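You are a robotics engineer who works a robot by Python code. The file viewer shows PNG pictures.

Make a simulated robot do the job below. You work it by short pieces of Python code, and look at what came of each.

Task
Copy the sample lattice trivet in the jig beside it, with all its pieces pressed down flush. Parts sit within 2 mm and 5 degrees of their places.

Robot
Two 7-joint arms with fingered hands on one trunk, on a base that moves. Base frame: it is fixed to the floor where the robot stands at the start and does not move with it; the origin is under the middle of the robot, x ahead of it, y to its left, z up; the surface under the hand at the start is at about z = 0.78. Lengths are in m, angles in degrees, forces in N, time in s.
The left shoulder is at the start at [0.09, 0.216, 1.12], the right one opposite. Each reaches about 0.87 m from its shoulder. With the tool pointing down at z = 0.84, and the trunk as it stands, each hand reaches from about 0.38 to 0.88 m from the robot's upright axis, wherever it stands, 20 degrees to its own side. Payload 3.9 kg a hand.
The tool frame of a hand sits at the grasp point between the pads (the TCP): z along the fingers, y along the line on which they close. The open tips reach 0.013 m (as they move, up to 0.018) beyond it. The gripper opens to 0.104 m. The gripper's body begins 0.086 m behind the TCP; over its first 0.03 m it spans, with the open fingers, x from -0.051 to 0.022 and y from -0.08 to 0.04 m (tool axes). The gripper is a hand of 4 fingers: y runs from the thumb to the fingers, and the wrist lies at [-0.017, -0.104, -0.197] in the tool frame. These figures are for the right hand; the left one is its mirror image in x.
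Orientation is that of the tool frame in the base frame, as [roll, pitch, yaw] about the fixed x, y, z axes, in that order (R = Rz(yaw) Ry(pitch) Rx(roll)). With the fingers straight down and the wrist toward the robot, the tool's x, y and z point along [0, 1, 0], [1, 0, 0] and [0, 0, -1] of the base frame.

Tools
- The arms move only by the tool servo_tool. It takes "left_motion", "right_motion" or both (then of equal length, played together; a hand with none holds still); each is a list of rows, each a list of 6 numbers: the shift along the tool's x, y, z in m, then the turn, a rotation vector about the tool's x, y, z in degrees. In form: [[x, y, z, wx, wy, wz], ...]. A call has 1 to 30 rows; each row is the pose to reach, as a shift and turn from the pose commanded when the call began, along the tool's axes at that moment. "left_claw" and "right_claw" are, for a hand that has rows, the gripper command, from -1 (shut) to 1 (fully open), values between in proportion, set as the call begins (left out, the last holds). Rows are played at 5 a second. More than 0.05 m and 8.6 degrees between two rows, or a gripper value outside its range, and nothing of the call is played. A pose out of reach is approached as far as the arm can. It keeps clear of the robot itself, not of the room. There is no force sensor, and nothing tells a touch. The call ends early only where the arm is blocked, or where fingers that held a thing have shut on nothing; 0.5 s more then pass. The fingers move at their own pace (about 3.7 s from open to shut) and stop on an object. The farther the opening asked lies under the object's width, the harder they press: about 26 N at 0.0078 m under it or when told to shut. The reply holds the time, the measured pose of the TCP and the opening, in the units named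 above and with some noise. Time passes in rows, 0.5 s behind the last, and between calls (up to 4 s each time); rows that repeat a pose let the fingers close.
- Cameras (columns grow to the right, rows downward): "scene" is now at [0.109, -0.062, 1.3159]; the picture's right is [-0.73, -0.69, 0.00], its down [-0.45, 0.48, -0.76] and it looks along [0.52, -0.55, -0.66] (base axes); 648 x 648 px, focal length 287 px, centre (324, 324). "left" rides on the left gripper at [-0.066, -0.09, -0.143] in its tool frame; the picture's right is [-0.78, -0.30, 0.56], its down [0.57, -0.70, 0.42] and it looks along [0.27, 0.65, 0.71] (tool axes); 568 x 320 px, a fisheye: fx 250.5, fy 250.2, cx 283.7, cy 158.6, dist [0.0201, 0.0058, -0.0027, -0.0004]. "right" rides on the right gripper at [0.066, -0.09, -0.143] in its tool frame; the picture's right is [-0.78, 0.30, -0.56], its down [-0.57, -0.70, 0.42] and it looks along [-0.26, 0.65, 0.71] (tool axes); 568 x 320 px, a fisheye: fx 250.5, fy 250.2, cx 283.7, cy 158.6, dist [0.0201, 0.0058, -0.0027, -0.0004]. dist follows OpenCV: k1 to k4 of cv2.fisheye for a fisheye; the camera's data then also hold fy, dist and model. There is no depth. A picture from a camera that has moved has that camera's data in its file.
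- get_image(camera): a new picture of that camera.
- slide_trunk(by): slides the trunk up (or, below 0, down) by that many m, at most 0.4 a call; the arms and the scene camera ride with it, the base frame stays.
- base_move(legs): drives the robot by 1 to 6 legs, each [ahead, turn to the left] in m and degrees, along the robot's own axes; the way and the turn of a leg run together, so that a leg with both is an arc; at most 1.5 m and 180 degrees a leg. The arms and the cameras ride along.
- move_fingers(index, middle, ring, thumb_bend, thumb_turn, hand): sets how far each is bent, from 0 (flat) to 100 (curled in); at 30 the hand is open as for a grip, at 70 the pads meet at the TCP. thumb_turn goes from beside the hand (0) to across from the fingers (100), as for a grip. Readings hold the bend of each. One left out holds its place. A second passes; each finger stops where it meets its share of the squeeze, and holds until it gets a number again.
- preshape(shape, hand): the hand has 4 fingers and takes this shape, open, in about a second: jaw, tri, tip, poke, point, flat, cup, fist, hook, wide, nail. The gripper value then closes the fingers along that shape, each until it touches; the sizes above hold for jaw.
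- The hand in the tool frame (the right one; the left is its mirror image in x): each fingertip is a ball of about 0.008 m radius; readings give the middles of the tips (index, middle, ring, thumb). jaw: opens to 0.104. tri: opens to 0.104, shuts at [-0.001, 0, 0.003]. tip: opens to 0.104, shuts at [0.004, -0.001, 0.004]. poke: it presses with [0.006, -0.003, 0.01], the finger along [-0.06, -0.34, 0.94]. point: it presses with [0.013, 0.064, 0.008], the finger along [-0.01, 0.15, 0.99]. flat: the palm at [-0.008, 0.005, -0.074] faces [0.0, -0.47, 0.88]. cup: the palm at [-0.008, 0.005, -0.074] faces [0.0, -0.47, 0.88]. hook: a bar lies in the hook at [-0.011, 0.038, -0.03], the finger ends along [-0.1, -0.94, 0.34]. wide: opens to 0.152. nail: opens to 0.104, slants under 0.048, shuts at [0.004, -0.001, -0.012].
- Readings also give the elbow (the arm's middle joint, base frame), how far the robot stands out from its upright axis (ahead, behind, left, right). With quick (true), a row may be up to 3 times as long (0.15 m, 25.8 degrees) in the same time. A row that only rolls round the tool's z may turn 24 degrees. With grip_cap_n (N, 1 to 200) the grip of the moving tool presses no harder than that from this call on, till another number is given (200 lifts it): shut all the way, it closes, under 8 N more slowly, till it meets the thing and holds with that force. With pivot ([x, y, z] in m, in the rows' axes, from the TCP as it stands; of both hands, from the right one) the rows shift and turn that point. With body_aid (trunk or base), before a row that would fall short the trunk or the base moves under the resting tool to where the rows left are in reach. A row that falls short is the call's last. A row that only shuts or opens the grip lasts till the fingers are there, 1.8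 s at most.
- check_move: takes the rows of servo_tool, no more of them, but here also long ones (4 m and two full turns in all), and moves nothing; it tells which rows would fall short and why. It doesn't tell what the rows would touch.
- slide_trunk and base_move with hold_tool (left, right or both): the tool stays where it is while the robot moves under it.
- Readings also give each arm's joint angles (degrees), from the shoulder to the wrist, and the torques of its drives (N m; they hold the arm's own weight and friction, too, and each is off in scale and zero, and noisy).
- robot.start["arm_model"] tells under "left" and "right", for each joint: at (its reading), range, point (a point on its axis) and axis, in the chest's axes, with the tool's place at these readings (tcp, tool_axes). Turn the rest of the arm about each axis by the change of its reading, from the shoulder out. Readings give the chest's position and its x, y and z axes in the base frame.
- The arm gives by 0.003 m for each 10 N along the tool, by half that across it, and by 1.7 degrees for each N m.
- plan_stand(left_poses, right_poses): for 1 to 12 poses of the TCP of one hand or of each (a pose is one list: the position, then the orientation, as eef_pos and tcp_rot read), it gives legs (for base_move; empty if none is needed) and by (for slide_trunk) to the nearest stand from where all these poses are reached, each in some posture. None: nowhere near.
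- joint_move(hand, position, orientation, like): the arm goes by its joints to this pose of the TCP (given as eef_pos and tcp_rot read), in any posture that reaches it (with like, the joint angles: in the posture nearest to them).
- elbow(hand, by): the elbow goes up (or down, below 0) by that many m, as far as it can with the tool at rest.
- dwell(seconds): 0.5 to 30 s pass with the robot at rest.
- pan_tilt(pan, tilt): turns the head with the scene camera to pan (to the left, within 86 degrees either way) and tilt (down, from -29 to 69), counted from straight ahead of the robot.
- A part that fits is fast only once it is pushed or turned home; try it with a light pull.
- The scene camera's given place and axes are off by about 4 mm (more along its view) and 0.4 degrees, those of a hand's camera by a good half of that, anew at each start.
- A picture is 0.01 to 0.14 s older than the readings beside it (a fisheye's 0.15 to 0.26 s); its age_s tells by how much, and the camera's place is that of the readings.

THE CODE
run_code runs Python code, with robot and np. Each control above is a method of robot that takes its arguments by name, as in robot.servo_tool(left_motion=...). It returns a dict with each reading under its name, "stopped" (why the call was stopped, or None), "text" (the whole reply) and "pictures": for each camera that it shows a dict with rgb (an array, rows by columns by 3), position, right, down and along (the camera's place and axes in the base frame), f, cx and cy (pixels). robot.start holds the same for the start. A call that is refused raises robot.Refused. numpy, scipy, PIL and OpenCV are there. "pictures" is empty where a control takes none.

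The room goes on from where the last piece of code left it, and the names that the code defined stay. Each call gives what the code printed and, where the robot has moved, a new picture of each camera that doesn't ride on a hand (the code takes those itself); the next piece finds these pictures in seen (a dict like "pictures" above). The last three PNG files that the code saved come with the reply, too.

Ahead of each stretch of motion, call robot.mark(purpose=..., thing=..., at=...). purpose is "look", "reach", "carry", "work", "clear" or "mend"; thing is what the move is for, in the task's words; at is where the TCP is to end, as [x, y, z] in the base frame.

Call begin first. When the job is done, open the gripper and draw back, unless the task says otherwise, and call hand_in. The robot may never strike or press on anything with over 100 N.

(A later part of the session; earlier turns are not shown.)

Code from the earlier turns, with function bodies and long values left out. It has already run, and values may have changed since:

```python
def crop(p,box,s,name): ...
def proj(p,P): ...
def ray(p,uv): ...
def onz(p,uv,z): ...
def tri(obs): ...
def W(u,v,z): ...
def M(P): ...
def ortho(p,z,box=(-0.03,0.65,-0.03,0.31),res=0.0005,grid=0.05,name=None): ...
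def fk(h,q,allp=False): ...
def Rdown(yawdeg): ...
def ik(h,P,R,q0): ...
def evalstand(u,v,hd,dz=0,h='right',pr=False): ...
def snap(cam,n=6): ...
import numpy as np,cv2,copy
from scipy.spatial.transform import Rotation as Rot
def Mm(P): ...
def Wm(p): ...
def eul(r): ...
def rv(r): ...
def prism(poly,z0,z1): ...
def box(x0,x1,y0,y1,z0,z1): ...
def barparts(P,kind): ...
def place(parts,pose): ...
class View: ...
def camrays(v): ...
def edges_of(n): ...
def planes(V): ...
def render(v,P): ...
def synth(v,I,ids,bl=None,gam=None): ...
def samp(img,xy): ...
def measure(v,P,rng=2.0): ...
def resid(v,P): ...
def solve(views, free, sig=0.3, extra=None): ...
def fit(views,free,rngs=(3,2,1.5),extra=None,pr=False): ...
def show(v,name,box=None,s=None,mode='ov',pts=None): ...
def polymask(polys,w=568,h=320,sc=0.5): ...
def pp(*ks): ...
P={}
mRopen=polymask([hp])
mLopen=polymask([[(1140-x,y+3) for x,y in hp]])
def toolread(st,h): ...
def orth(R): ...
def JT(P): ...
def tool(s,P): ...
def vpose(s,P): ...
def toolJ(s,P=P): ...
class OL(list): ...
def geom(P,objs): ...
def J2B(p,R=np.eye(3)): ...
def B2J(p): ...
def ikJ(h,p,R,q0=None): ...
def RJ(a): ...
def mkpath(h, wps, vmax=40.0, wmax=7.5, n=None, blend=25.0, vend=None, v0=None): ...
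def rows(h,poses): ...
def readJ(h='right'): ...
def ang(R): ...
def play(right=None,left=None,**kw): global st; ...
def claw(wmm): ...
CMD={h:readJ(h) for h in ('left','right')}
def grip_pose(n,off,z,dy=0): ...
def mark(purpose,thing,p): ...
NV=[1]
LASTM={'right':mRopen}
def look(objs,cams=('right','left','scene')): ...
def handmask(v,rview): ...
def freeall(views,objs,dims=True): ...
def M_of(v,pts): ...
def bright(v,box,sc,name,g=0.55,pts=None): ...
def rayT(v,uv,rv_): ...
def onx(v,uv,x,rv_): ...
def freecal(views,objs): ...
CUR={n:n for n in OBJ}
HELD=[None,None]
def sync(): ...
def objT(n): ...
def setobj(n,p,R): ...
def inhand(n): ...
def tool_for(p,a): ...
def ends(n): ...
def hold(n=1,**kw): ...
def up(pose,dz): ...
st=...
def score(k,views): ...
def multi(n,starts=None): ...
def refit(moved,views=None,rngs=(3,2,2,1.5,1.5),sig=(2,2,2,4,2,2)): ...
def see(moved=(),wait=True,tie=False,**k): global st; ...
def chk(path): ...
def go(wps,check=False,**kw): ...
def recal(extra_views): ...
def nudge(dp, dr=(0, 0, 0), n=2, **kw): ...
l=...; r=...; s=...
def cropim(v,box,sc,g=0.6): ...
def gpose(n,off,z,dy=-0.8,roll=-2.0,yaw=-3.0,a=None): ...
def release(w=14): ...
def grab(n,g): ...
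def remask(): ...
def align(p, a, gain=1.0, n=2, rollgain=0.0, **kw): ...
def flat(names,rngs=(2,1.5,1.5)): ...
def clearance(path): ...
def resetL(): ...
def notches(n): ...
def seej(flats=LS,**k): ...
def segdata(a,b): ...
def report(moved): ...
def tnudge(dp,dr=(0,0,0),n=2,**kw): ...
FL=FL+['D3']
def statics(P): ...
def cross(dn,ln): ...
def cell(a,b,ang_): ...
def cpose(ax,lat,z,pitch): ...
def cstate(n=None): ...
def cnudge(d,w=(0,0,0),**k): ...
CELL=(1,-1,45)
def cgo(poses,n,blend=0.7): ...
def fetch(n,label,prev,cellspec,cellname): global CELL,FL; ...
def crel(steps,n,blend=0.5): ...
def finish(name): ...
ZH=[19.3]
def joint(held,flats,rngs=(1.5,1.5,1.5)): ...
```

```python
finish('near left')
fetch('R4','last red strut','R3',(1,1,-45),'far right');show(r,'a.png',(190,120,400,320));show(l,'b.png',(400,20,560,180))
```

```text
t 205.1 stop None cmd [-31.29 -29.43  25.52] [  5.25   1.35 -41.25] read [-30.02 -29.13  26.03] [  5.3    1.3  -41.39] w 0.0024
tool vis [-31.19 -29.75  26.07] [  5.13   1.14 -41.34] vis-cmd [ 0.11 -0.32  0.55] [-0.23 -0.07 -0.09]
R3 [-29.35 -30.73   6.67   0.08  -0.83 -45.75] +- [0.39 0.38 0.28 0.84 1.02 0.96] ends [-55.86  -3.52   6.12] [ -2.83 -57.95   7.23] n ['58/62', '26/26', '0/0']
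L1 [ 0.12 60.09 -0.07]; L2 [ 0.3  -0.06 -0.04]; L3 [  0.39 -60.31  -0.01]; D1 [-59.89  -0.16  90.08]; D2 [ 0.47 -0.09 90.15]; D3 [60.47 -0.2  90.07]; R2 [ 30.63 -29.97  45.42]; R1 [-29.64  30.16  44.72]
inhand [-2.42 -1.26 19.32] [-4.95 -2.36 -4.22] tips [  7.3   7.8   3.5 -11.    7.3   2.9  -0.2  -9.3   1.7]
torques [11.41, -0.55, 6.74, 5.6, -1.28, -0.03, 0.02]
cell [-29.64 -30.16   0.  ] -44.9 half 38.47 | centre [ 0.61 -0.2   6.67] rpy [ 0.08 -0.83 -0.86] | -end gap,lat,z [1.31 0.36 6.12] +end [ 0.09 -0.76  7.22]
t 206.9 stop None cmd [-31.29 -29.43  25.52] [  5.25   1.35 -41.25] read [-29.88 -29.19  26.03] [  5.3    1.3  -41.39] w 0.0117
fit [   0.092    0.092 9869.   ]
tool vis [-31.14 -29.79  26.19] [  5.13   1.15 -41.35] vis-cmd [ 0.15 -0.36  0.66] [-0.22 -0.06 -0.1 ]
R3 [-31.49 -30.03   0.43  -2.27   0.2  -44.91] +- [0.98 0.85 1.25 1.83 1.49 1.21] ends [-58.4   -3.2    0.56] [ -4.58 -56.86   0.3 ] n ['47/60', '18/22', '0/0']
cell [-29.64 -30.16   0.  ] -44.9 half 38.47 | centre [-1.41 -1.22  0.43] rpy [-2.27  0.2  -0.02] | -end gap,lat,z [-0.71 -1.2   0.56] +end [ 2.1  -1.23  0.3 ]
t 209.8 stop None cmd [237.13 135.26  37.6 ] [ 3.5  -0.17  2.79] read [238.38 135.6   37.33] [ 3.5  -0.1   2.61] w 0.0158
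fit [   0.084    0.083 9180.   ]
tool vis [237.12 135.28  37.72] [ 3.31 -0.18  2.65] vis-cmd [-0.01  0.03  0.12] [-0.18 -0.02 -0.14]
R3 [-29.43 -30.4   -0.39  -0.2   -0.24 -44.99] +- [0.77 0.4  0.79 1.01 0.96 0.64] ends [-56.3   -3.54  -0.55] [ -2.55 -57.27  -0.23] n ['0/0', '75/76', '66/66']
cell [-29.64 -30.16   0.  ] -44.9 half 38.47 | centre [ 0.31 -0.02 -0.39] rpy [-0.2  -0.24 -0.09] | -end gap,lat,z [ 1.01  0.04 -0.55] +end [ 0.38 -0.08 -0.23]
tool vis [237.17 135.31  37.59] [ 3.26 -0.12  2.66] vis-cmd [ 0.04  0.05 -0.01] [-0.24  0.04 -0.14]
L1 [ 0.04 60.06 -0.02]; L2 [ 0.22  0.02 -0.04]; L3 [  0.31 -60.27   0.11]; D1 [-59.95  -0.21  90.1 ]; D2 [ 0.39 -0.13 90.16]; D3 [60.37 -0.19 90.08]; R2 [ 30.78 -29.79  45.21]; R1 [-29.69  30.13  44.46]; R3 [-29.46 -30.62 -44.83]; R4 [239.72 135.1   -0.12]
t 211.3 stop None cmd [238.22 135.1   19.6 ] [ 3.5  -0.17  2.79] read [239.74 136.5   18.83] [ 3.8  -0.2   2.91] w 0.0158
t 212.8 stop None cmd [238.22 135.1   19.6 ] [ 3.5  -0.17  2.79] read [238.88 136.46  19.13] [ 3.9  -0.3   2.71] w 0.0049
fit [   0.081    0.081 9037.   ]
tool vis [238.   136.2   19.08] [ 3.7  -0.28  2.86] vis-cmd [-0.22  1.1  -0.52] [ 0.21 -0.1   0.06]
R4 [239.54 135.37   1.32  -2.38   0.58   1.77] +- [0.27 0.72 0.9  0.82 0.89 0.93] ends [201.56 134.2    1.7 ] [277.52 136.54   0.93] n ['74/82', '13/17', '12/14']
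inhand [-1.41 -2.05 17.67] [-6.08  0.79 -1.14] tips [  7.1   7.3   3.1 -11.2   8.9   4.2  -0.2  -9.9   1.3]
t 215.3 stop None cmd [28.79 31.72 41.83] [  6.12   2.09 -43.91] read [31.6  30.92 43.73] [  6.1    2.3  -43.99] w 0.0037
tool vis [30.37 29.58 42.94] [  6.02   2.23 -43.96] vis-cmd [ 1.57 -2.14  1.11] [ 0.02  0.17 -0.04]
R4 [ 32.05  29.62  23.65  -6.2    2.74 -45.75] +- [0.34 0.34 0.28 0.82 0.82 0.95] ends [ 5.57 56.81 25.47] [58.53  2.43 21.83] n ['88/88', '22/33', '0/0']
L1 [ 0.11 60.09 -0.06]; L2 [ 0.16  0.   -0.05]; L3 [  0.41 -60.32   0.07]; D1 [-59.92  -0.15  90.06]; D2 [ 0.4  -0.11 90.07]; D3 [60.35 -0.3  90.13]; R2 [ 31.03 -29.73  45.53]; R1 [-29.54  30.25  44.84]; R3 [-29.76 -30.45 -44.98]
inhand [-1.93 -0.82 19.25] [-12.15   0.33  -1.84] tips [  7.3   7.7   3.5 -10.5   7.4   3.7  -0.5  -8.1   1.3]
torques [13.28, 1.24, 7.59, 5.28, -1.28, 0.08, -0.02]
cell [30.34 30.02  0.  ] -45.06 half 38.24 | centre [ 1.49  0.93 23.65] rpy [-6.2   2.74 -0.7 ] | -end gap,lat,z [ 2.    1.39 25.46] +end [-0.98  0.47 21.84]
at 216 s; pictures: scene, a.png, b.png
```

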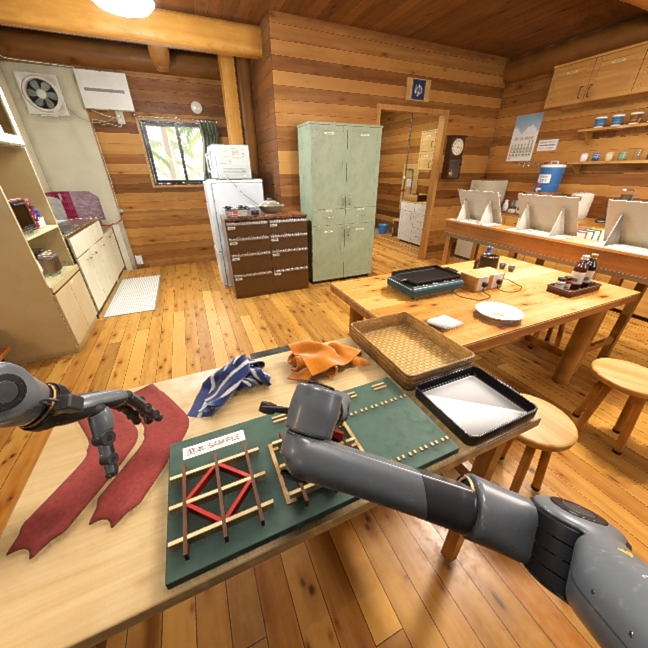

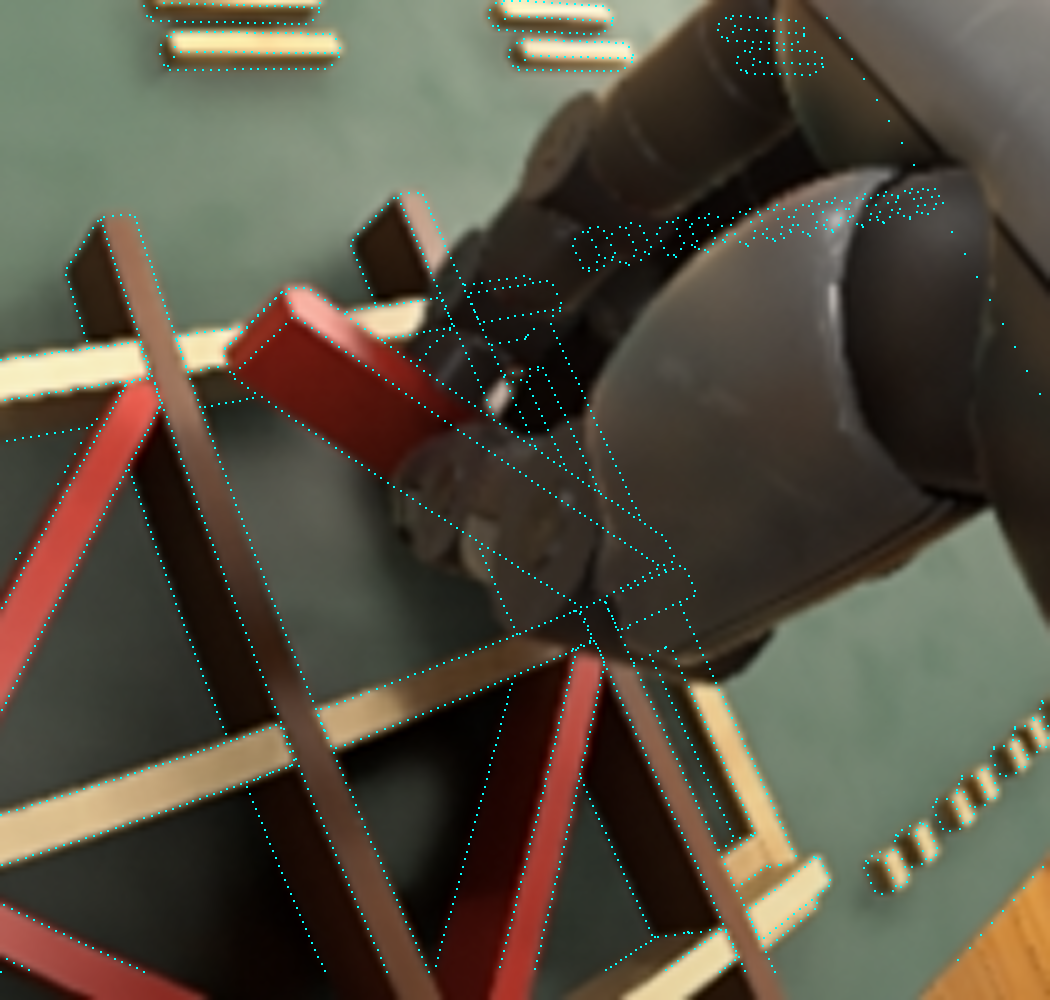

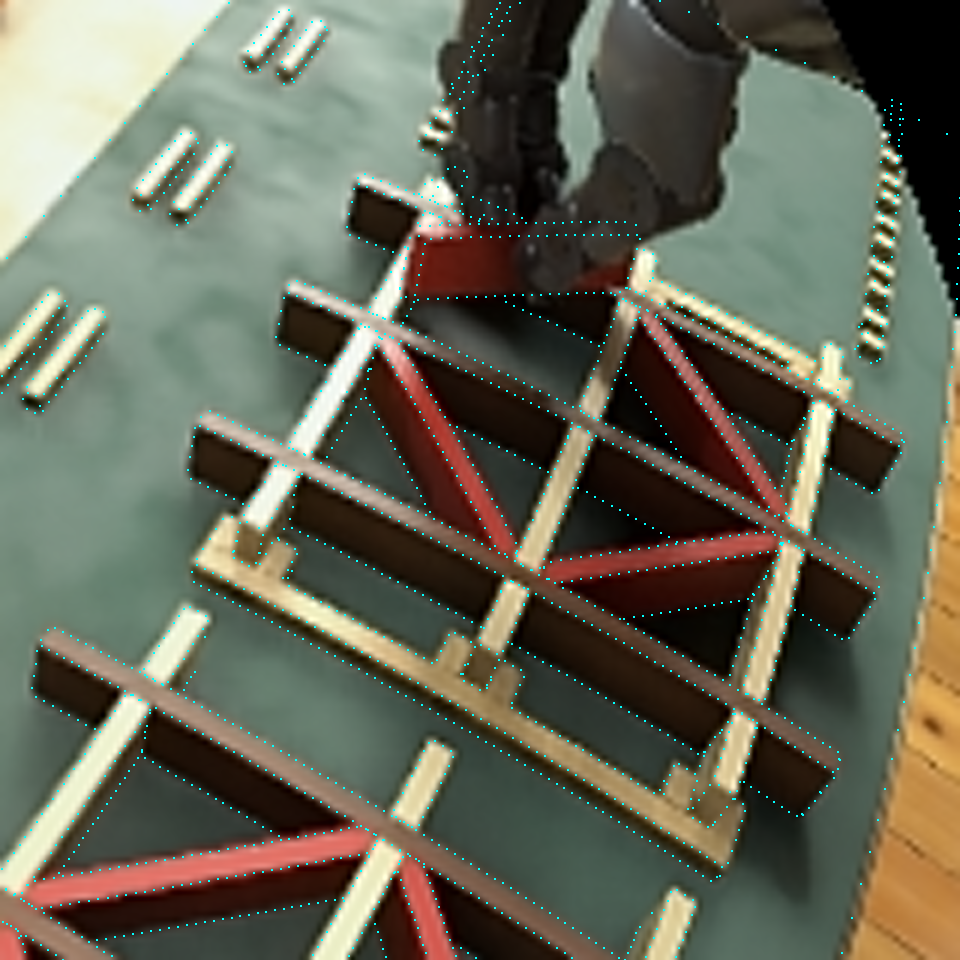

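```python
def unmask_red():
    im=l.img;red=(im[...,0]>1.9*im[...,1])&(im[...,0]>45)
    l.mask=(l.mask|(cv2.dilate(red.astype(np.uint8),np.ones((7,7)))>0))&mLopen
unmask_red();refit(['R4'],rngs=(2,1.5,1.5));report(['R4']);cstate()
ZH[0]=float(np.clip(HELD[1][0][2],17.8,19.5));joint(['R4'],FL)
sync();pa=mkpath('right',[tool_for(*cpose(-1.8,0,22.5,3.3))],n=3);chk(pa);play(pa);seej(FL);unmask_red();joint(['R4'],FL);cstate()
```

```text
tool vis [30.37 29.58 42.94] [  6.02   2.22 -43.96] vis-cmd [ 1.57 -2.14  1.11] [ 0.02  0.17 -0.04]
R4 [ 31.27  28.93  25.19  -5.65   2.06 -46.24] +- [0.49 0.34 0.7  0.83 0.69 0.66] ends [ 5.   56.35 26.55] [57.53  1.5  23.82] n ['88/88', '33/62', '0/0']
inhand [-1.79 -1.7  17.61] [-11.57  -0.4   -2.24] tips [  7.3   7.7   3.5 -10.5   7.4   3.7  -0.5  -8.1   1.3]
cell [30.34 30.02  0.  ] -45.06 half 38.24 | centre [ 1.43 -0.11 25.19] rpy [-5.65  2.06 -1.18] | -end gap,lat,z [ 1.93  0.66 26.55] +end [-0.93 -0.89 23.83]
tool vis [30.36 29.58 42.94] [  6.02   2.22 -43.96] vis-cmd [ 1.57 -2.14  1.11] [ 0.02  0.17 -0.04]
R4 [ 31.35  28.98  25.04  -5.7    2.08 -46.24] +- [0.3  0.25 0.27 0.79 0.69 0.66] ends [ 5.08 56.41 26.42] [57.61  1.55 23.66] n ['88/88', '33/62', '0/0']
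L1 [ 0.12 60.09 -0.06]; L2 [ 0.16  0.   -0.05]; L3 [  0.41 -60.33   0.07]; D1 [-59.92  -0.15  90.06]; D2 [ 0.4  -0.1  90.08]; D3 [60.35 -0.31 90.13]; R2 [ 31.15 -29.6   45.53]; R1 [-29.53  30.26  44.84]; R3 [-29.86 -30.34 -45.  ]
inhand [-1.82 -1.62 17.77] [-11.63  -0.38  -2.25] tips [  7.3   7.7   3.5 -10.5   7.4   3.7  -0.5  -8.1   1.3]
t 216.9 stop None cmd [27.08 30.36 40.3 ] [ 11.76   3.21 -42.77] read [26.99 32.53 38.73] [ 12.2    3.3  -42.79] w 0.0037
tool vis [26.2  31.45 39.71] [ 12.01   3.19 -42.71] vis-cmd [-0.88  1.09 -0.59] [ 0.16 -0.19  0.05]
R4 [ 28.07  32.72  21.95   0.49   4.12 -44.09] +- [0.33 0.34 0.26 0.81 0.71 0.97] ends [ 0.84 59.09 24.68] [55.29  6.35 19.22] n ['87/87', '26/32', '0/0']
L1 [ 0.08 60.12 -0.06]; L2 [ 0.2   0.02 -0.05]; L3 [  0.26 -60.32   0.08]; D1 [-59.97  -0.14  90.07]; D2 [ 0.38 -0.06 90.09]; D3 [60.33 -0.28 90.1 ]; R2 [ 31.5  -29.14  45.55]; R1 [-29.58  30.27  44.82]; R3 [-29.93 -30.31 -45.  ]
inhand [-1.5  -1.54 17.78] [-11.44   0.63  -1.54] tips [  7.3   7.7   3.5 -10.5   7.4   3.7  -0.5  -8.1   1.3]
torques [12.43, 1.15, 7.54, 5.32, -1.31, 0.06, -0.01]
tool vis [26.2  31.45 39.72] [ 12.01   3.19 -42.71] vis-cmd [-0.88  1.09 -0.59] [ 0.16 -0.19  0.04]
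R4 [ 28.04  32.72  21.97   0.5    4.18 -44.05] +- [0.33 0.34 0.26 0.81 0.72 0.96] ends [ 0.8  59.07 24.74] [55.29  6.37 19.2 ] n ['87/87', '32/56', '0/0']
L1 [ 0.08 60.11 -0.06]; L2 [ 0.2   0.02 -0.05]; L3 [  0.27 -60.33   0.08]; D1 [-59.97  -0.16  90.07]; D2 [ 0.38 -0.06 90.08]; D3 [60.33 -0.29 90.1 ]; R2 [ 31.61 -29.03  45.55]; R1 [-29.59  30.26  44.82]; R3 [-29.94 -30.3  -45.01]
inhand [-1.48 -1.54 17.76] [-11.44   0.7   -1.51] tips [  7.3   7.7   3.5 -10.5   7.4   3.7  -0.5  -8.1   1.3]
cell [30.31 30.04  0.  ] -45.05 half 38.25 | centre [-3.5   0.29 21.97] rpy [0.5  4.18 1.01] | -end gap,lat,z [-2.93 -0.37 24.72] +end [ 4.08  0.95 19.21]
at 217 s; pictures: scene
```

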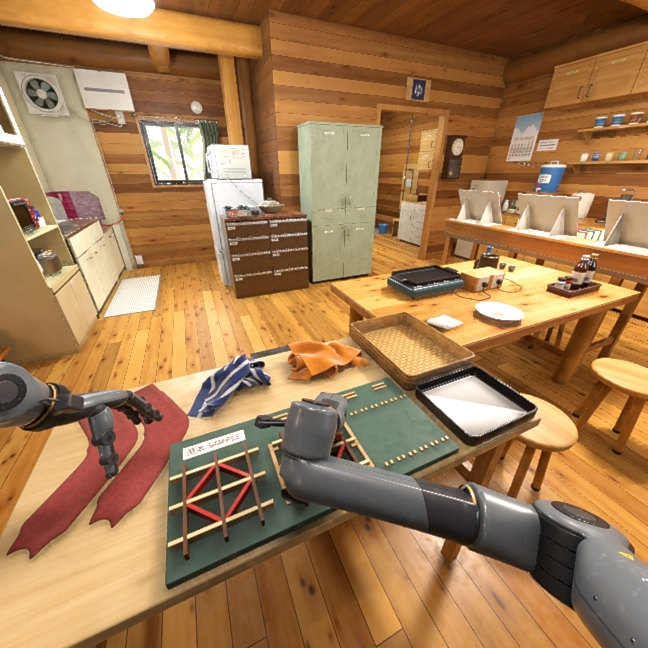

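```python
setobj('R2',[30.5,-30.2,0],eul([0,0,45.2]))
cgo([(-2.6,0,17.9,3.6),(-0.2,0,17.6,3.6)],n=5);seej(FL[:6]);cstate()
```

```text
t 218.6 stop None cmd [28.28 29.18 35.36] [ 11.5    2.62 -43.71] read [28.92 29.55 34.63] [ 11.7    2.7  -43.59] w 0.0036
tool vis [28.   29.78 35.24] [ 11.63   2.53 -43.71] vis-cmd [-0.29  0.6  -0.12] [ 0.03 -0.15 -0.01]
R4 [ 30.08  30.72  17.46   0.35   2.83 -45.12] +- [0.33 0.33 0.26 0.83 0.7  0.97] ends [ 3.3  57.61 19.34] [56.86  3.82 15.58] n ['84/88', '34/34', '0/0']
L1 [ 0.07 60.09 -0.07]; L2 [ 0.18  0.06 -0.01]; L3 [  0.32 -60.32   0.09]; D1 [-59.96  -0.21  90.08]; D2 [ 0.39 -0.05 90.09]; D3 [60.34 -0.27 90.12]
inhand [-1.64 -1.5  17.79] [-11.21   0.02  -1.44] tips [  7.3   7.7   3.5 -10.5   7.4   3.7  -0.5  -8.1   1.3]
torques [13.03, 0.38, 7.43, 5.0, -1.33, 0.03, 0.03]
cell [30.31 30.07  0.  ] -45.0 half 38.21 | centre [-0.62  0.29 17.46] rpy [ 0.35  2.83 -0.12] | -end gap,lat,z [-0.14  0.37 19.33] +end [ 1.1   0.21 15.59]
at 219 s; pictures: scene
```

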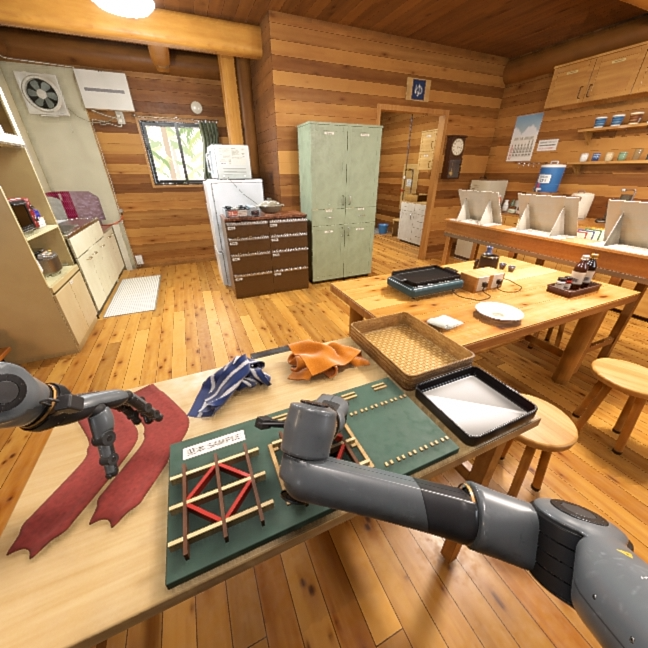

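```python
crel([([1.0,-0.2,0],[0,0,0]),([1.15,-0.25,-0.3],[0,-0.3,0]),([1.15,-0.25,-1.5],[0,-1.3,0]),([1.15,-0.25,-3.0],[0,-2.5,0])],None);seej(FL[:6]);cstate()
```

```text
t 220.2 stop None cmd [28.37 28.73 32.31] [ 11.44   0.12 -43.71] read [29.38 29.75 31.83] [ 11.4    0.4  -43.89] w 0.0036
tool vis [28.7  29.04 32.32] [ 11.28   0.25 -43.77] vis-cmd [0.32 0.31 0.01] [-0.02  0.21 -0.05]
R4 [ 30.92  29.5   14.54   0.26   1.32 -44.86] +- [0.34 0.36 0.26 0.83 0.77 1.06] ends [ 3.99 56.29 15.41] [57.85  2.7  13.66] n ['79/80', '28/30', '0/0']
L1 [ 0.38 60.03  0.02]; L2 [ 0.36 -0.66  0.04]; L3 [  0.31 -60.29   0.12]; D1 [-59.82  -0.24  89.95]; D2 [ 0.38 -0.21 90.1 ]; D3 [60.21 -0.33 89.9 ]
inhand [-1.37 -1.64 17.8 ] [-11.02   0.83  -1.28] tips [  7.3   7.7   3.5 -10.5   7.4   3.7  -0.1  -9.1   1.5]
torques [12.63, 1.04, 7.58, 5.33, -1.29, 0.01, 0.03]
cell [30.24 29.7   0.  ] -45.34 half 38.39 | centre [ 0.62  0.34 14.54] rpy [0.26 1.32 0.48] | -end gap,lat,z [ 1.25  0.02 15.41] +end [-0.    0.66 13.67]
at 221 s; pictures: scene
```

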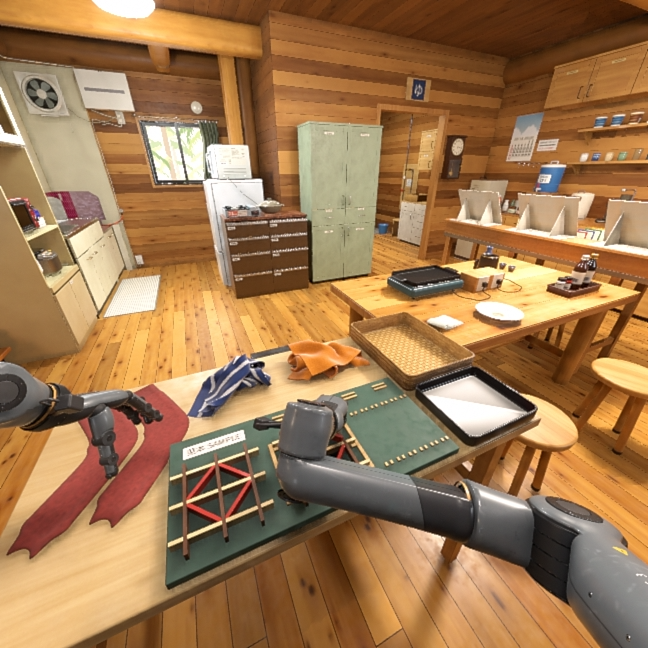

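```python
cnudge([-0.6,0,-7.0],[0,-1.0,0],n=3);seej(FL[:6]);cstate()
assert objT('R4')[0][2]<9.5
mark('clear','red strut in the far right cell',up(CMD['right'],25)[0])
release(12);setobj('R4',*cpose(0,0,0,0));see(['R4'],wait=False);cstate('R4');show(r,'a.png',(190,120,400,320));show(l,'b.png',(400,20,560,180))
```

```text
t 221.5 stop None cmd [27.73 29.38 25.29] [ 11.41  -0.88 -43.71] read [29.2  31.19 24.63] [ 11.3   -0.8  -43.69] w 0.0027
tool vis [27.71 29.53 24.28] [ 11.15  -0.87 -43.74] vis-cmd [-0.03  0.15 -1.01] [-0.18  0.19 -0.03]
R4 [ 29.95  29.53   6.45   0.     0.48 -45.11] +- [0.46 0.46 0.27 1.12 1.13 1.3 ] ends [ 3.14 56.45  6.77] [56.77  2.61  6.13] n ['53/54', '11/16', '0/0']
L1 [ 0.12 59.99  0.02]; L2 [ 0.39 -0.45  0.02]; L3 [  0.24 -60.32   0.08]; D1 [-59.75  -0.31  89.96]; D2 [ 0.21 -0.27 90.28]; D3 [60.2  -0.35 89.99]
inhand [-1.36 -1.93 17.81] [-11.17   1.06  -1.61] tips [  7.3   7.7   3.5 -10.5   7.4   3.7  -0.1  -9.1   1.5]
torques [13.0, 0.96, 7.57, 5.41, -1.33, -0.01, 0.03]
cell [30.06 29.78  0.  ] -45.06 half 38.43 | centre [ 0.1  -0.25  6.45] rpy [ 0.    0.48 -0.05] | -end gap,lat,z [ 0.75 -0.22  6.77] +end [ 0.55 -0.28  6.14]
t 223.3 stop None cmd [27.73 29.38 25.29] [ 11.41  -0.88 -43.71] read [29.33 31.14 24.83] [ 11.3   -0.8  -43.79] w 0.0121
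fit [   0.098    0.097 8902.   ]
tool vis [27.83 29.4  24.47] [ 11.16  -0.81 -43.74] vis-cmd [ 0.09  0.02 -0.82] [-0.13  0.23 -0.03]
R4 [ 29.82  30.02  -0.38  -1.03  -0.16 -45.01] +- [1.32 1.   1.36 2.08 1.48 1.4 ] ends [ 2.95 56.89 -0.49] [56.68  3.14 -0.28] n ['41/51', '11/14', '0/0']
cell [30.06 29.78  0.  ] -45.06 half 38.43 | centre [-0.34 -0.   -0.38] rpy [-1.03 -0.16  0.05] | -end gap,lat,z [ 0.31 -0.04 -0.48] +end [ 0.99  0.03 -0.28]
at 223 s; pictures: scene, a.png, b.png
```

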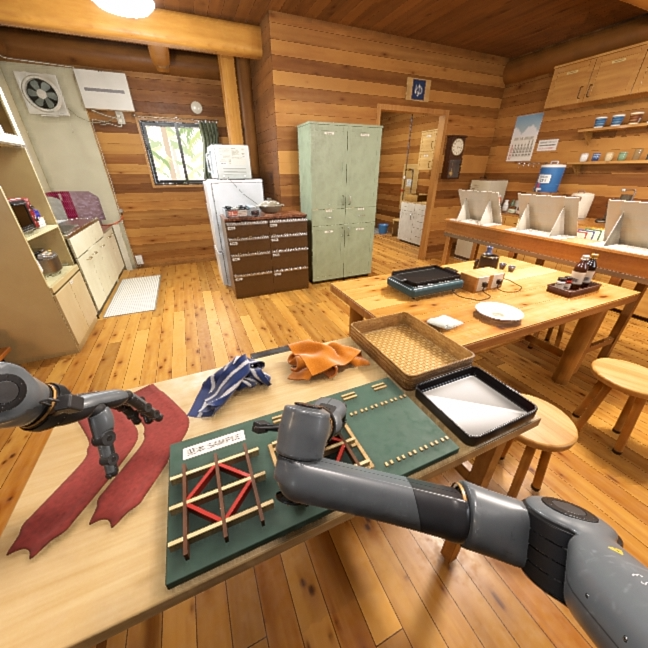

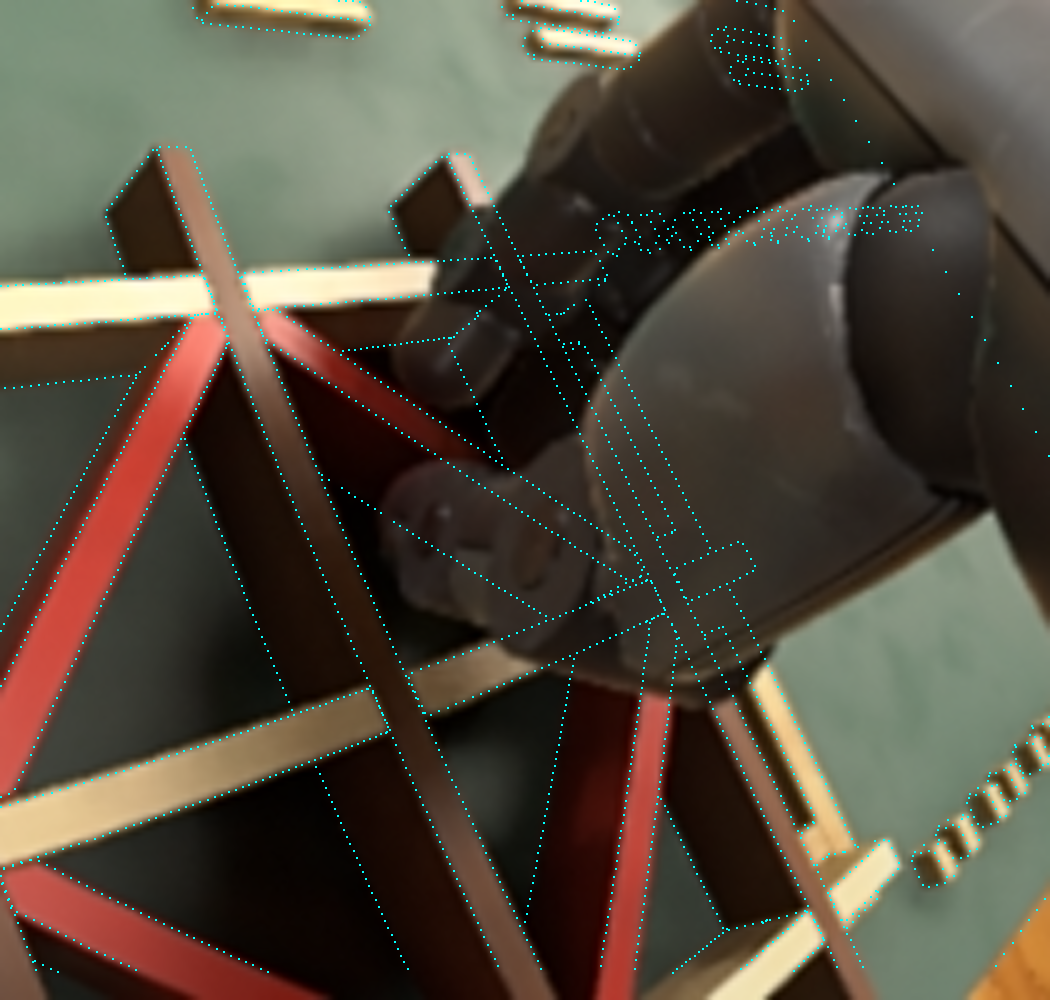

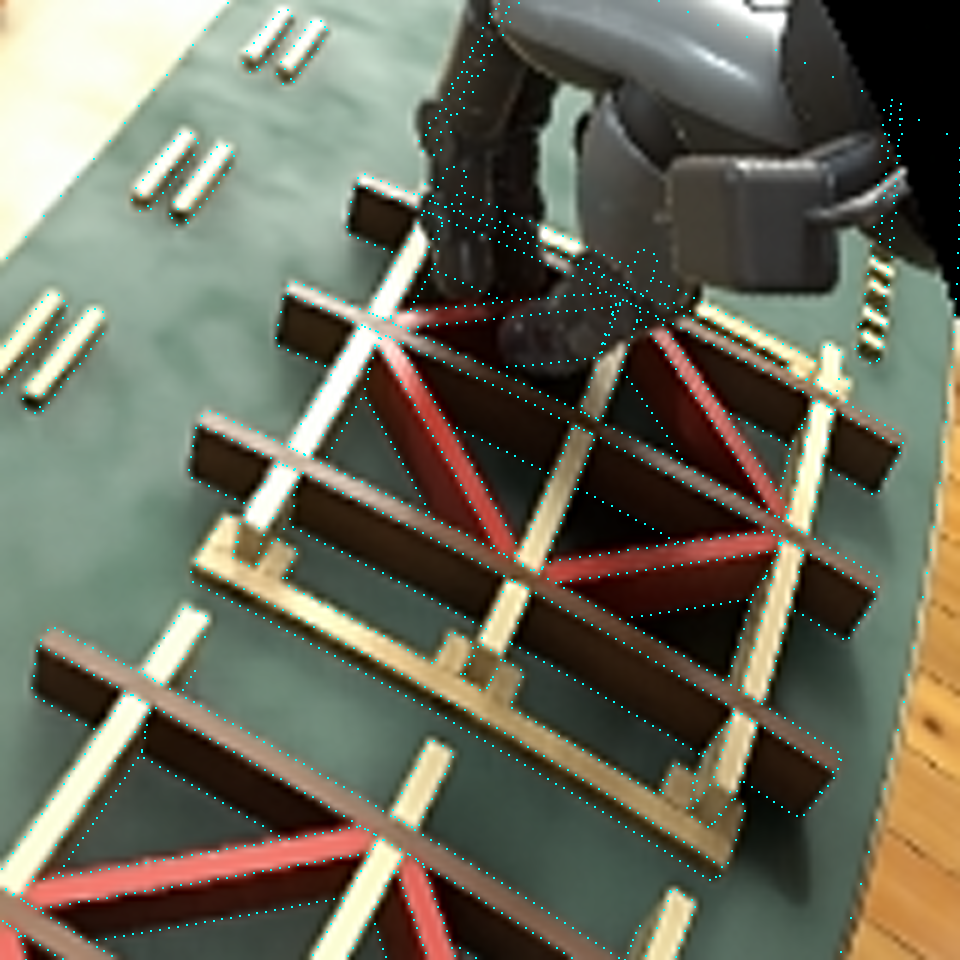

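```python
FL=FL+['R4'];sync();RP=RJ(15);tip=np.array([6,-3,10.])
def ppose(x,y,dz): return np.array([x,y,18+dz])-RP@tip,RP
mark('work','press the struts and the right dark bar flush',ppose(30,30,0)[0])
go([up(CMD['right'],20),ppose(30,30,26)],check=True,blend=8)
st=robot.preshape(shape='poke',hand='right');print(st['right_fingertips'],st['right_bend'])
for n,c in [('R2',(1,-1,45)),('R1',(-1,1,45)),('R3',(-1,-1,-45)),('R4',(1,1,-45))]:
    CELL=c;setobj(n,*cpose(0,0,0,0))
see(FL);show(r,'a.png');show(l,'b.png',(400,0,560,180),pts=M_of(r,[tip]))
```

```text
t 225.9 stop None cmd [35.02 34.45 54.  ] [ 0.  0. 15.] read [36.79 34.55 54.23] [ 0.1  -0.3  15.01] w 0.0121
[[0.007, 0.001, 0.0029], [-0.0106, -0.0025, -0.0412], [-0.0295, -0.0073, -0.0486], [0.0158, -0.0015, -0.0353]] [71.0, 90.0, 92.0, 100.0, 86.0]
fit [    0.083     0.083 12196.   ]
tool vis [35.49 34.41 53.96] [-0.1  -0.11 14.96] vis-cmd [ 0.47 -0.05 -0.04] [-0.07 -0.13 -0.04]
L1 [-0.23 60.1  -0.    0.61  0.    0.02] +- [0.16 0.25 0.28 0.66 0.28 0.17] ends [-85.23  60.08  -0.  ] [84.77 60.13 -0.01] n ['193/201', '110/112', '76/83']
L2 [ 0.38 -0.11  0.05  0.17 -0.07 -0.02] +- [0.11 0.14 0.19 0.41 0.19 0.08] ends [-84.62  -0.08  -0.05] [85.38 -0.15  0.15] n ['357/383', '114/114', '131/135']
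L3 [  0.53 -60.49   0.02  -0.84  -0.03   0.1 ] +- [0.11 0.26 0.21 0.84 0.2  0.05] ends [-84.47 -60.63  -0.02] [ 85.53 -60.34   0.06] n ['241/241', '138/144', '138/162']
D1 [-59.88  -0.2   -0.04   0.34  -0.11  90.1 ] +- [0.08 0.16 0.1  0.26 0.1  0.04] ends [-59.73 -85.2   -0.21] [-60.03  84.8    0.12] n ['368/377', '239/249', '148/156']
D2 [ 0.06 -0.06 -0.03  0.31 -0.17 90.49] +- [0.24 0.23 0.15 0.76 0.15 0.05] ends [  0.8  -85.05  -0.28] [-0.67 84.94  0.22] n ['282/283', '185/198', '142/150']
D3 [59.91 -0.36 -0.24  1.6  -0.04 90.13] +- [0.32 0.32 0.25 0.92 0.29 0.23] ends [ 60.11 -85.36  -0.3 ] [59.72 84.64 -0.19] n ['117/149', '125/155', '89/98']
R2 [ 30.54 -30.34  -0.13   0.29  -0.02  45.03] +- [0.32 0.33 0.23 1.18 0.52 0.13] ends [  3.69 -57.22  -0.15] [57.4  -3.45 -0.12] n ['139/139', '71/71', '63/63']
R1 [-30.4   29.89   0.01   0.38  -0.08  44.95] +- [0.19 0.22 0.16 0.45 0.4  0.21] ends [-57.29   3.04  -0.05] [-3.51 56.74  0.06] n ['169/170', '76/80', '60/60']
R3 [-29.6  -30.49  -0.09   0.38  -0.14 -44.86] +- [0.28 0.27 0.23 0.94 0.53 0.14] ends [-56.54  -3.69  -0.18] [ -2.67 -57.3   -0.  ] n ['142/142', '76/77', '67/67']
R4 [ 30.08  29.59  -0.    -0.32   0.16 -44.52] +- [0.29 0.34 0.4  0.65 0.82 0.51] ends [ 2.98 56.23  0.1 ] [57.17  2.94 -0.11] n ['155/164', '61/65', '57/57']
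at 228 s; pictures: scene, a.png, b.png
```

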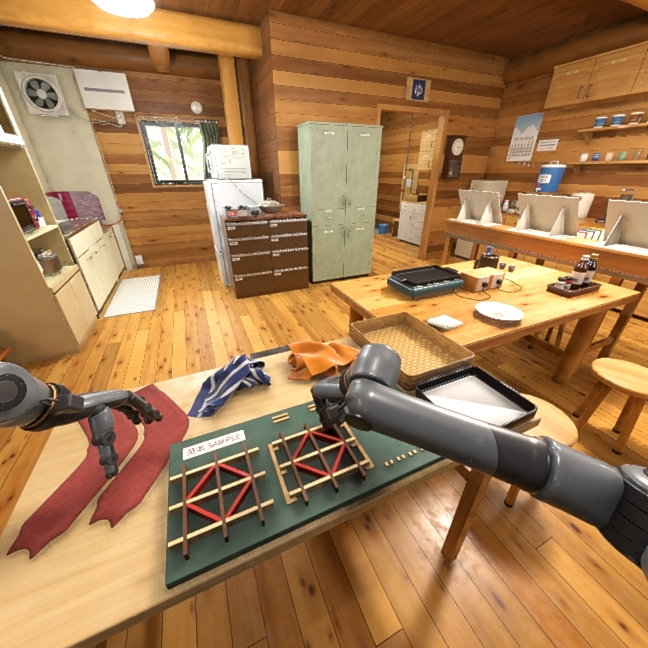

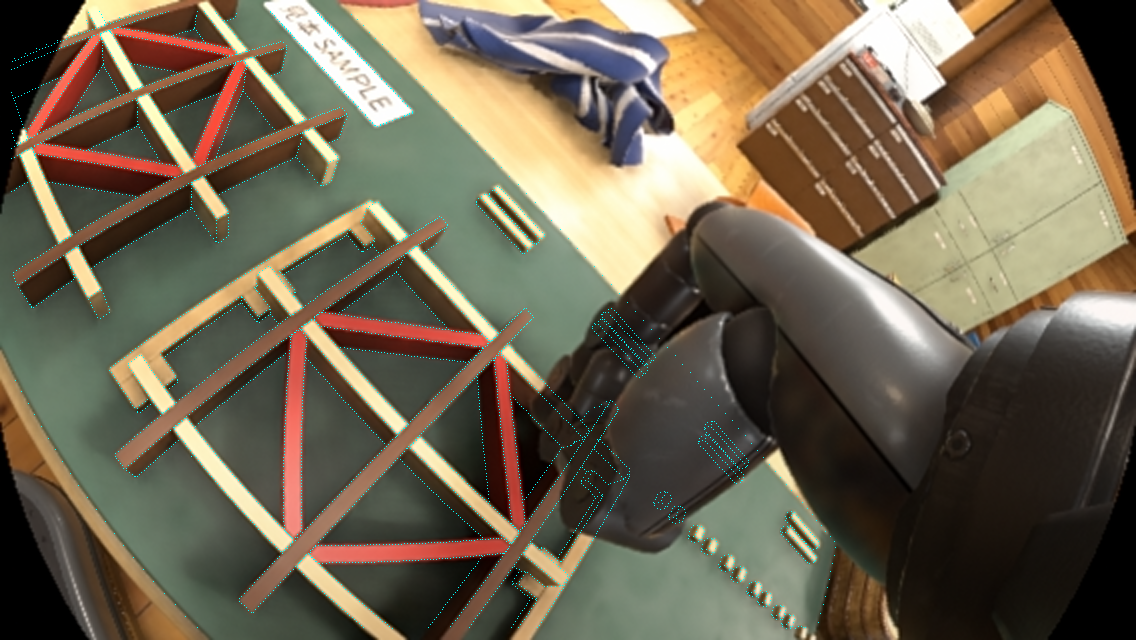

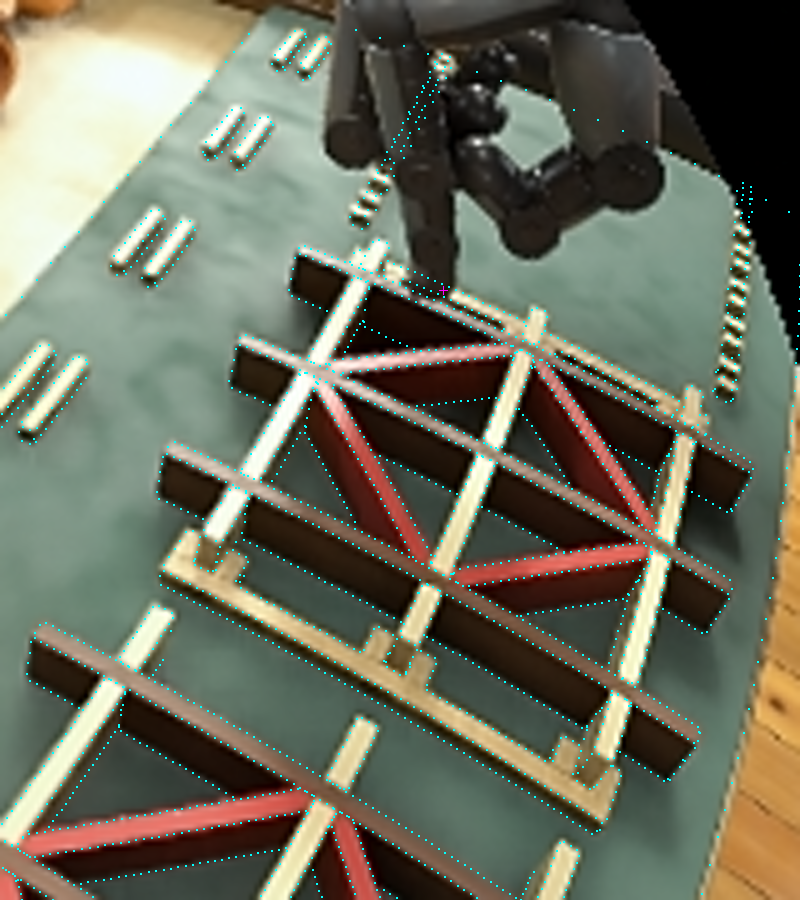

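```python
LASTM['right']=polymask([[(525,400),(548,350),(585,305),(640,250),(700,195),(735,195),(810,228),(975,335),(1060,285),(1136,285),(1136,640),(880,640),(880,580),(770,470),(700,520),(665,560),(600,550),(555,525),(550,490),(530,450)]])
tip=np.array([6.8,0.5,11.]);sync()
def press(x,y,first=False):
    w=([] if first else [up(CMD['right'],12),ppose(x,y,10)])+[ppose(x,y,2.5)]
    pa=mkpath('right',w,blend=6)+[ppose(x,y,0),ppose(x,y,-1.5)];play(pa);print(st['right_joint torques'])
print(st['right_joint torques']);press(30.1,29.7,True);see(wait=False);show(l,'b.png',(400,0,560,180),pts=M_of(r,[tip]))
```

```text
[14.26, 2.95, 9.12, 3.78, -1.0, 0.54, -0.01]
t 229.2 stop None cmd [36.8  30.98 27.5 ] [ 0.  0. 15.] read [36.58 31.74 31.23] [ 0.3  -0.1  15.01] w 0.0001
[11.69, 3.25, 6.8, 3.43, -0.58, 0.2, 0.0]
fit [    0.084     0.084 11520.   ]
tool vis [36.92 30.89 31.85] [ 0.02 -0.08 14.97] vis-cmd [ 0.12 -0.08  4.35] [ 0.04 -0.08 -0.03]
at 229 s; pictures: scene, b.png
```

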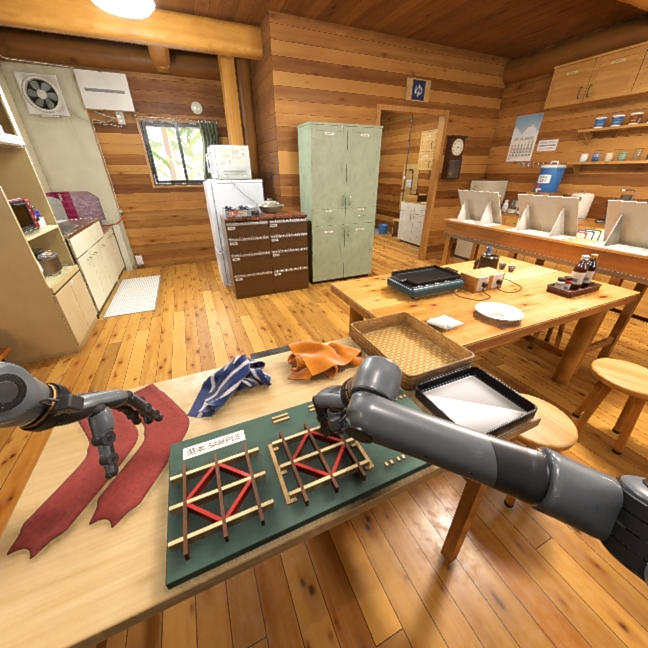

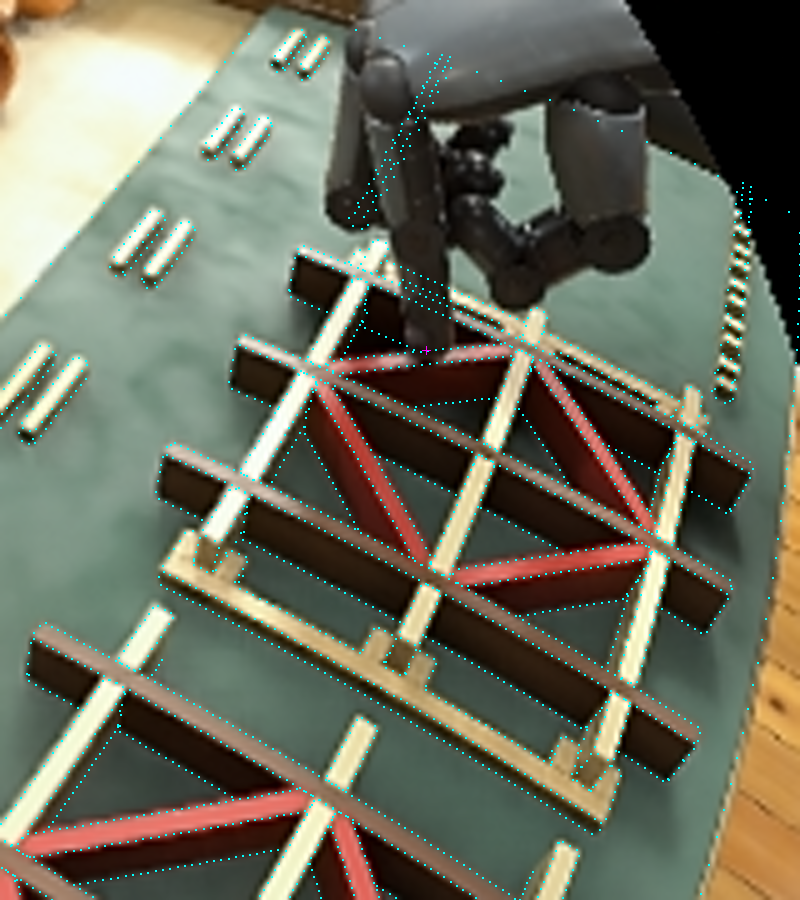

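```python
tip=np.array([6.8,0.5,13.9])
def press(x,y,thing):
    mark('work','press the %s flush'%thing,ppose(x,y,0)[0])
    p_=CMD['right'][0];w=[(np.r_[p_[:2],ppose(x,y,11)[0][2]],RP),ppose(x,y,11),ppose(x,y,3)]
    play(mkpath('right',w,blend=5,n=6)+[ppose(x,y,-0.5),ppose(x,y,-2.8)]);print(st['right_joint torques'])
press(-30.3,29.9,'far left red strut');press(-29.7,-30.4,'near left red strut');press(30.5,-30.3,'near right red strut');press(60.0,-0.3,'right dark bar')
end=(np.array([130,20,170.]),RJ(25));mark('clear','finished trivet',end[0])
go([up(CMD['right'],40),end],check=True,blend=20)
st=robot.preshape(shape='jaw',hand='right');print(st['right_grip_width'])
LASTM['right']=mRopen
for n in FL: P[CUR[n]][2:5]=0
see(FL);print(st['right_grip_width']);crop(r.p,(0,0,568,320),2,'a.png');crop(l.p,(280,0,568,320),3,'b.png');ortho(s.p,0.814,box=(-0.03,0.62,-0.03,0.29),grid=0,name='c.png');
```

```text
t 230.9 stop None cmd [-23.6   31.18  29.1 ] [ 0.  0. 15.] read [-23.45  32.44  32.23] [ 0.2  -0.1  15.01] w 0.0001
[11.59, 2.25, 6.56, 4.0, -0.67, 0.2, -0.02]
t 232.9 stop None cmd [-23.   -29.12  29.1 ] [ 0.  0. 15.] read [-22.73 -27.86  30.73] [ 0.2  -0.1  15.01] w 0.0001
[10.48, 2.91, 6.48, 4.13, -0.47, 0.08, -0.07]
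t 234.7 stop None cmd [ 37.2  -29.02  29.1 ] [ 0.  0. 15.] read [ 36.73 -29.23  31.83] [ 0.2  -0.1  15.01] w 0.0001
[10.48, 3.39, 6.96, 3.6, -0.72, 0.33, 0.01]
t 236.6 stop None cmd [66.7   0.98 29.1 ] [ 0.  0. 15.] read [67.29  0.74 30.23] [ 0.2  -0.1  15.01] w 0.0001
[11.29, 5.07, 7.71, 3.4, -0.87, 0.26, -0.08]
t 238.2 stop None cmd [130.  20. 170.] [ 0.  0. 25.] read [129.64  20.52 167.83] [ 0.4  -0.2  25.01] w 0.0001
0.0914
fit [    0.077     0.077 12129.   ]
tool vis [129.51  20.05 169.51] [ 0.21 -0.27 25.12] vis-cmd [-0.49  0.05 -0.49] [ 0.31 -0.16  0.12]
L1 [-0.19 59.79  0.05 -0.28 -0.06 -0.06] +- [0.2  0.24 0.25 0.75 0.24 0.13] ends [-85.19  59.88  -0.03] [84.81 59.69  0.14] n ['199/203', '128/128', '114/123']
L2 [ 0.24  0.13  0.03  1.1   0.03 -0.02] +- [0.19 0.21 0.22 0.66 0.22 0.09] ends [-84.76   0.15   0.07] [85.24  0.1  -0.02] n ['219/224', '112/113', '131/134']
L3 [  0.33 -60.65  -0.05  -0.91   0.02  -0.01] +- [0.17 0.18 0.2  0.61 0.2  0.07] ends [-84.67 -60.63  -0.02] [ 85.33 -60.67  -0.08] n ['229/230', '141/145', '153/163']
D1 [-59.97  -0.21  -0.02   0.55  -0.12  90.09] +- [0.13 0.2  0.1  0.46 0.1  0.07] ends [-59.84 -85.2   -0.2 ] [-60.11  84.79   0.15] n ['220/226', '243/248', '144/155']
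D2 [ 0.02 -0.25 -0.02  0.47 -0.09 90.34] +- [0.14 0.25 0.11 0.49 0.12 0.07] ends [  0.52 -85.25  -0.14] [-0.48 84.75  0.11] n ['232/237', '189/197', '137/147']
D3 [60.27 -0.25 -0.04 -0.2  -0.09 90.06] +- [0.14 0.28 0.14 0.46 0.14 0.07] ends [ 60.37 -85.25  -0.17] [60.18 84.75  0.09] n ['241/249', '172/179', '134/138']
R2 [ 30.47 -30.4   -0.03   0.    -0.09  44.81] +- [0.3  0.31 0.19 0.65 0.48 0.23] ends [  3.52 -57.18  -0.1 ] [57.43 -3.61  0.03] n ['118/118', '71/72', '64/65']
R1 [-30.57  29.86   0.08   0.52   0.11  44.75] +- [0.32 0.31 0.16 0.76 0.43 0.27] ends [-57.56   3.1    0.15] [-3.58 56.61  0.01] n ['101/101', '79/81', '59/60']
R3 [-29.51 -30.91   0.04   0.01  -0.12 -44.84] +- [0.34 0.32 0.2  0.6  0.5  0.22] ends [-56.46  -4.11  -0.04] [ -2.57 -57.71   0.12] n ['104/104', '75/77', '69/69']
R4 [ 30.24  29.15   0.18  -0.36  -0.01 -44.56] +- [0.39 0.41 0.24 0.89 0.6  0.31] ends [ 3.16 55.82  0.17] [57.32  2.49  0.18] n ['87/87', '64/64', '58/58']
0.095
at 240 s; pictures: scene, a.png, b.png, c.png
```

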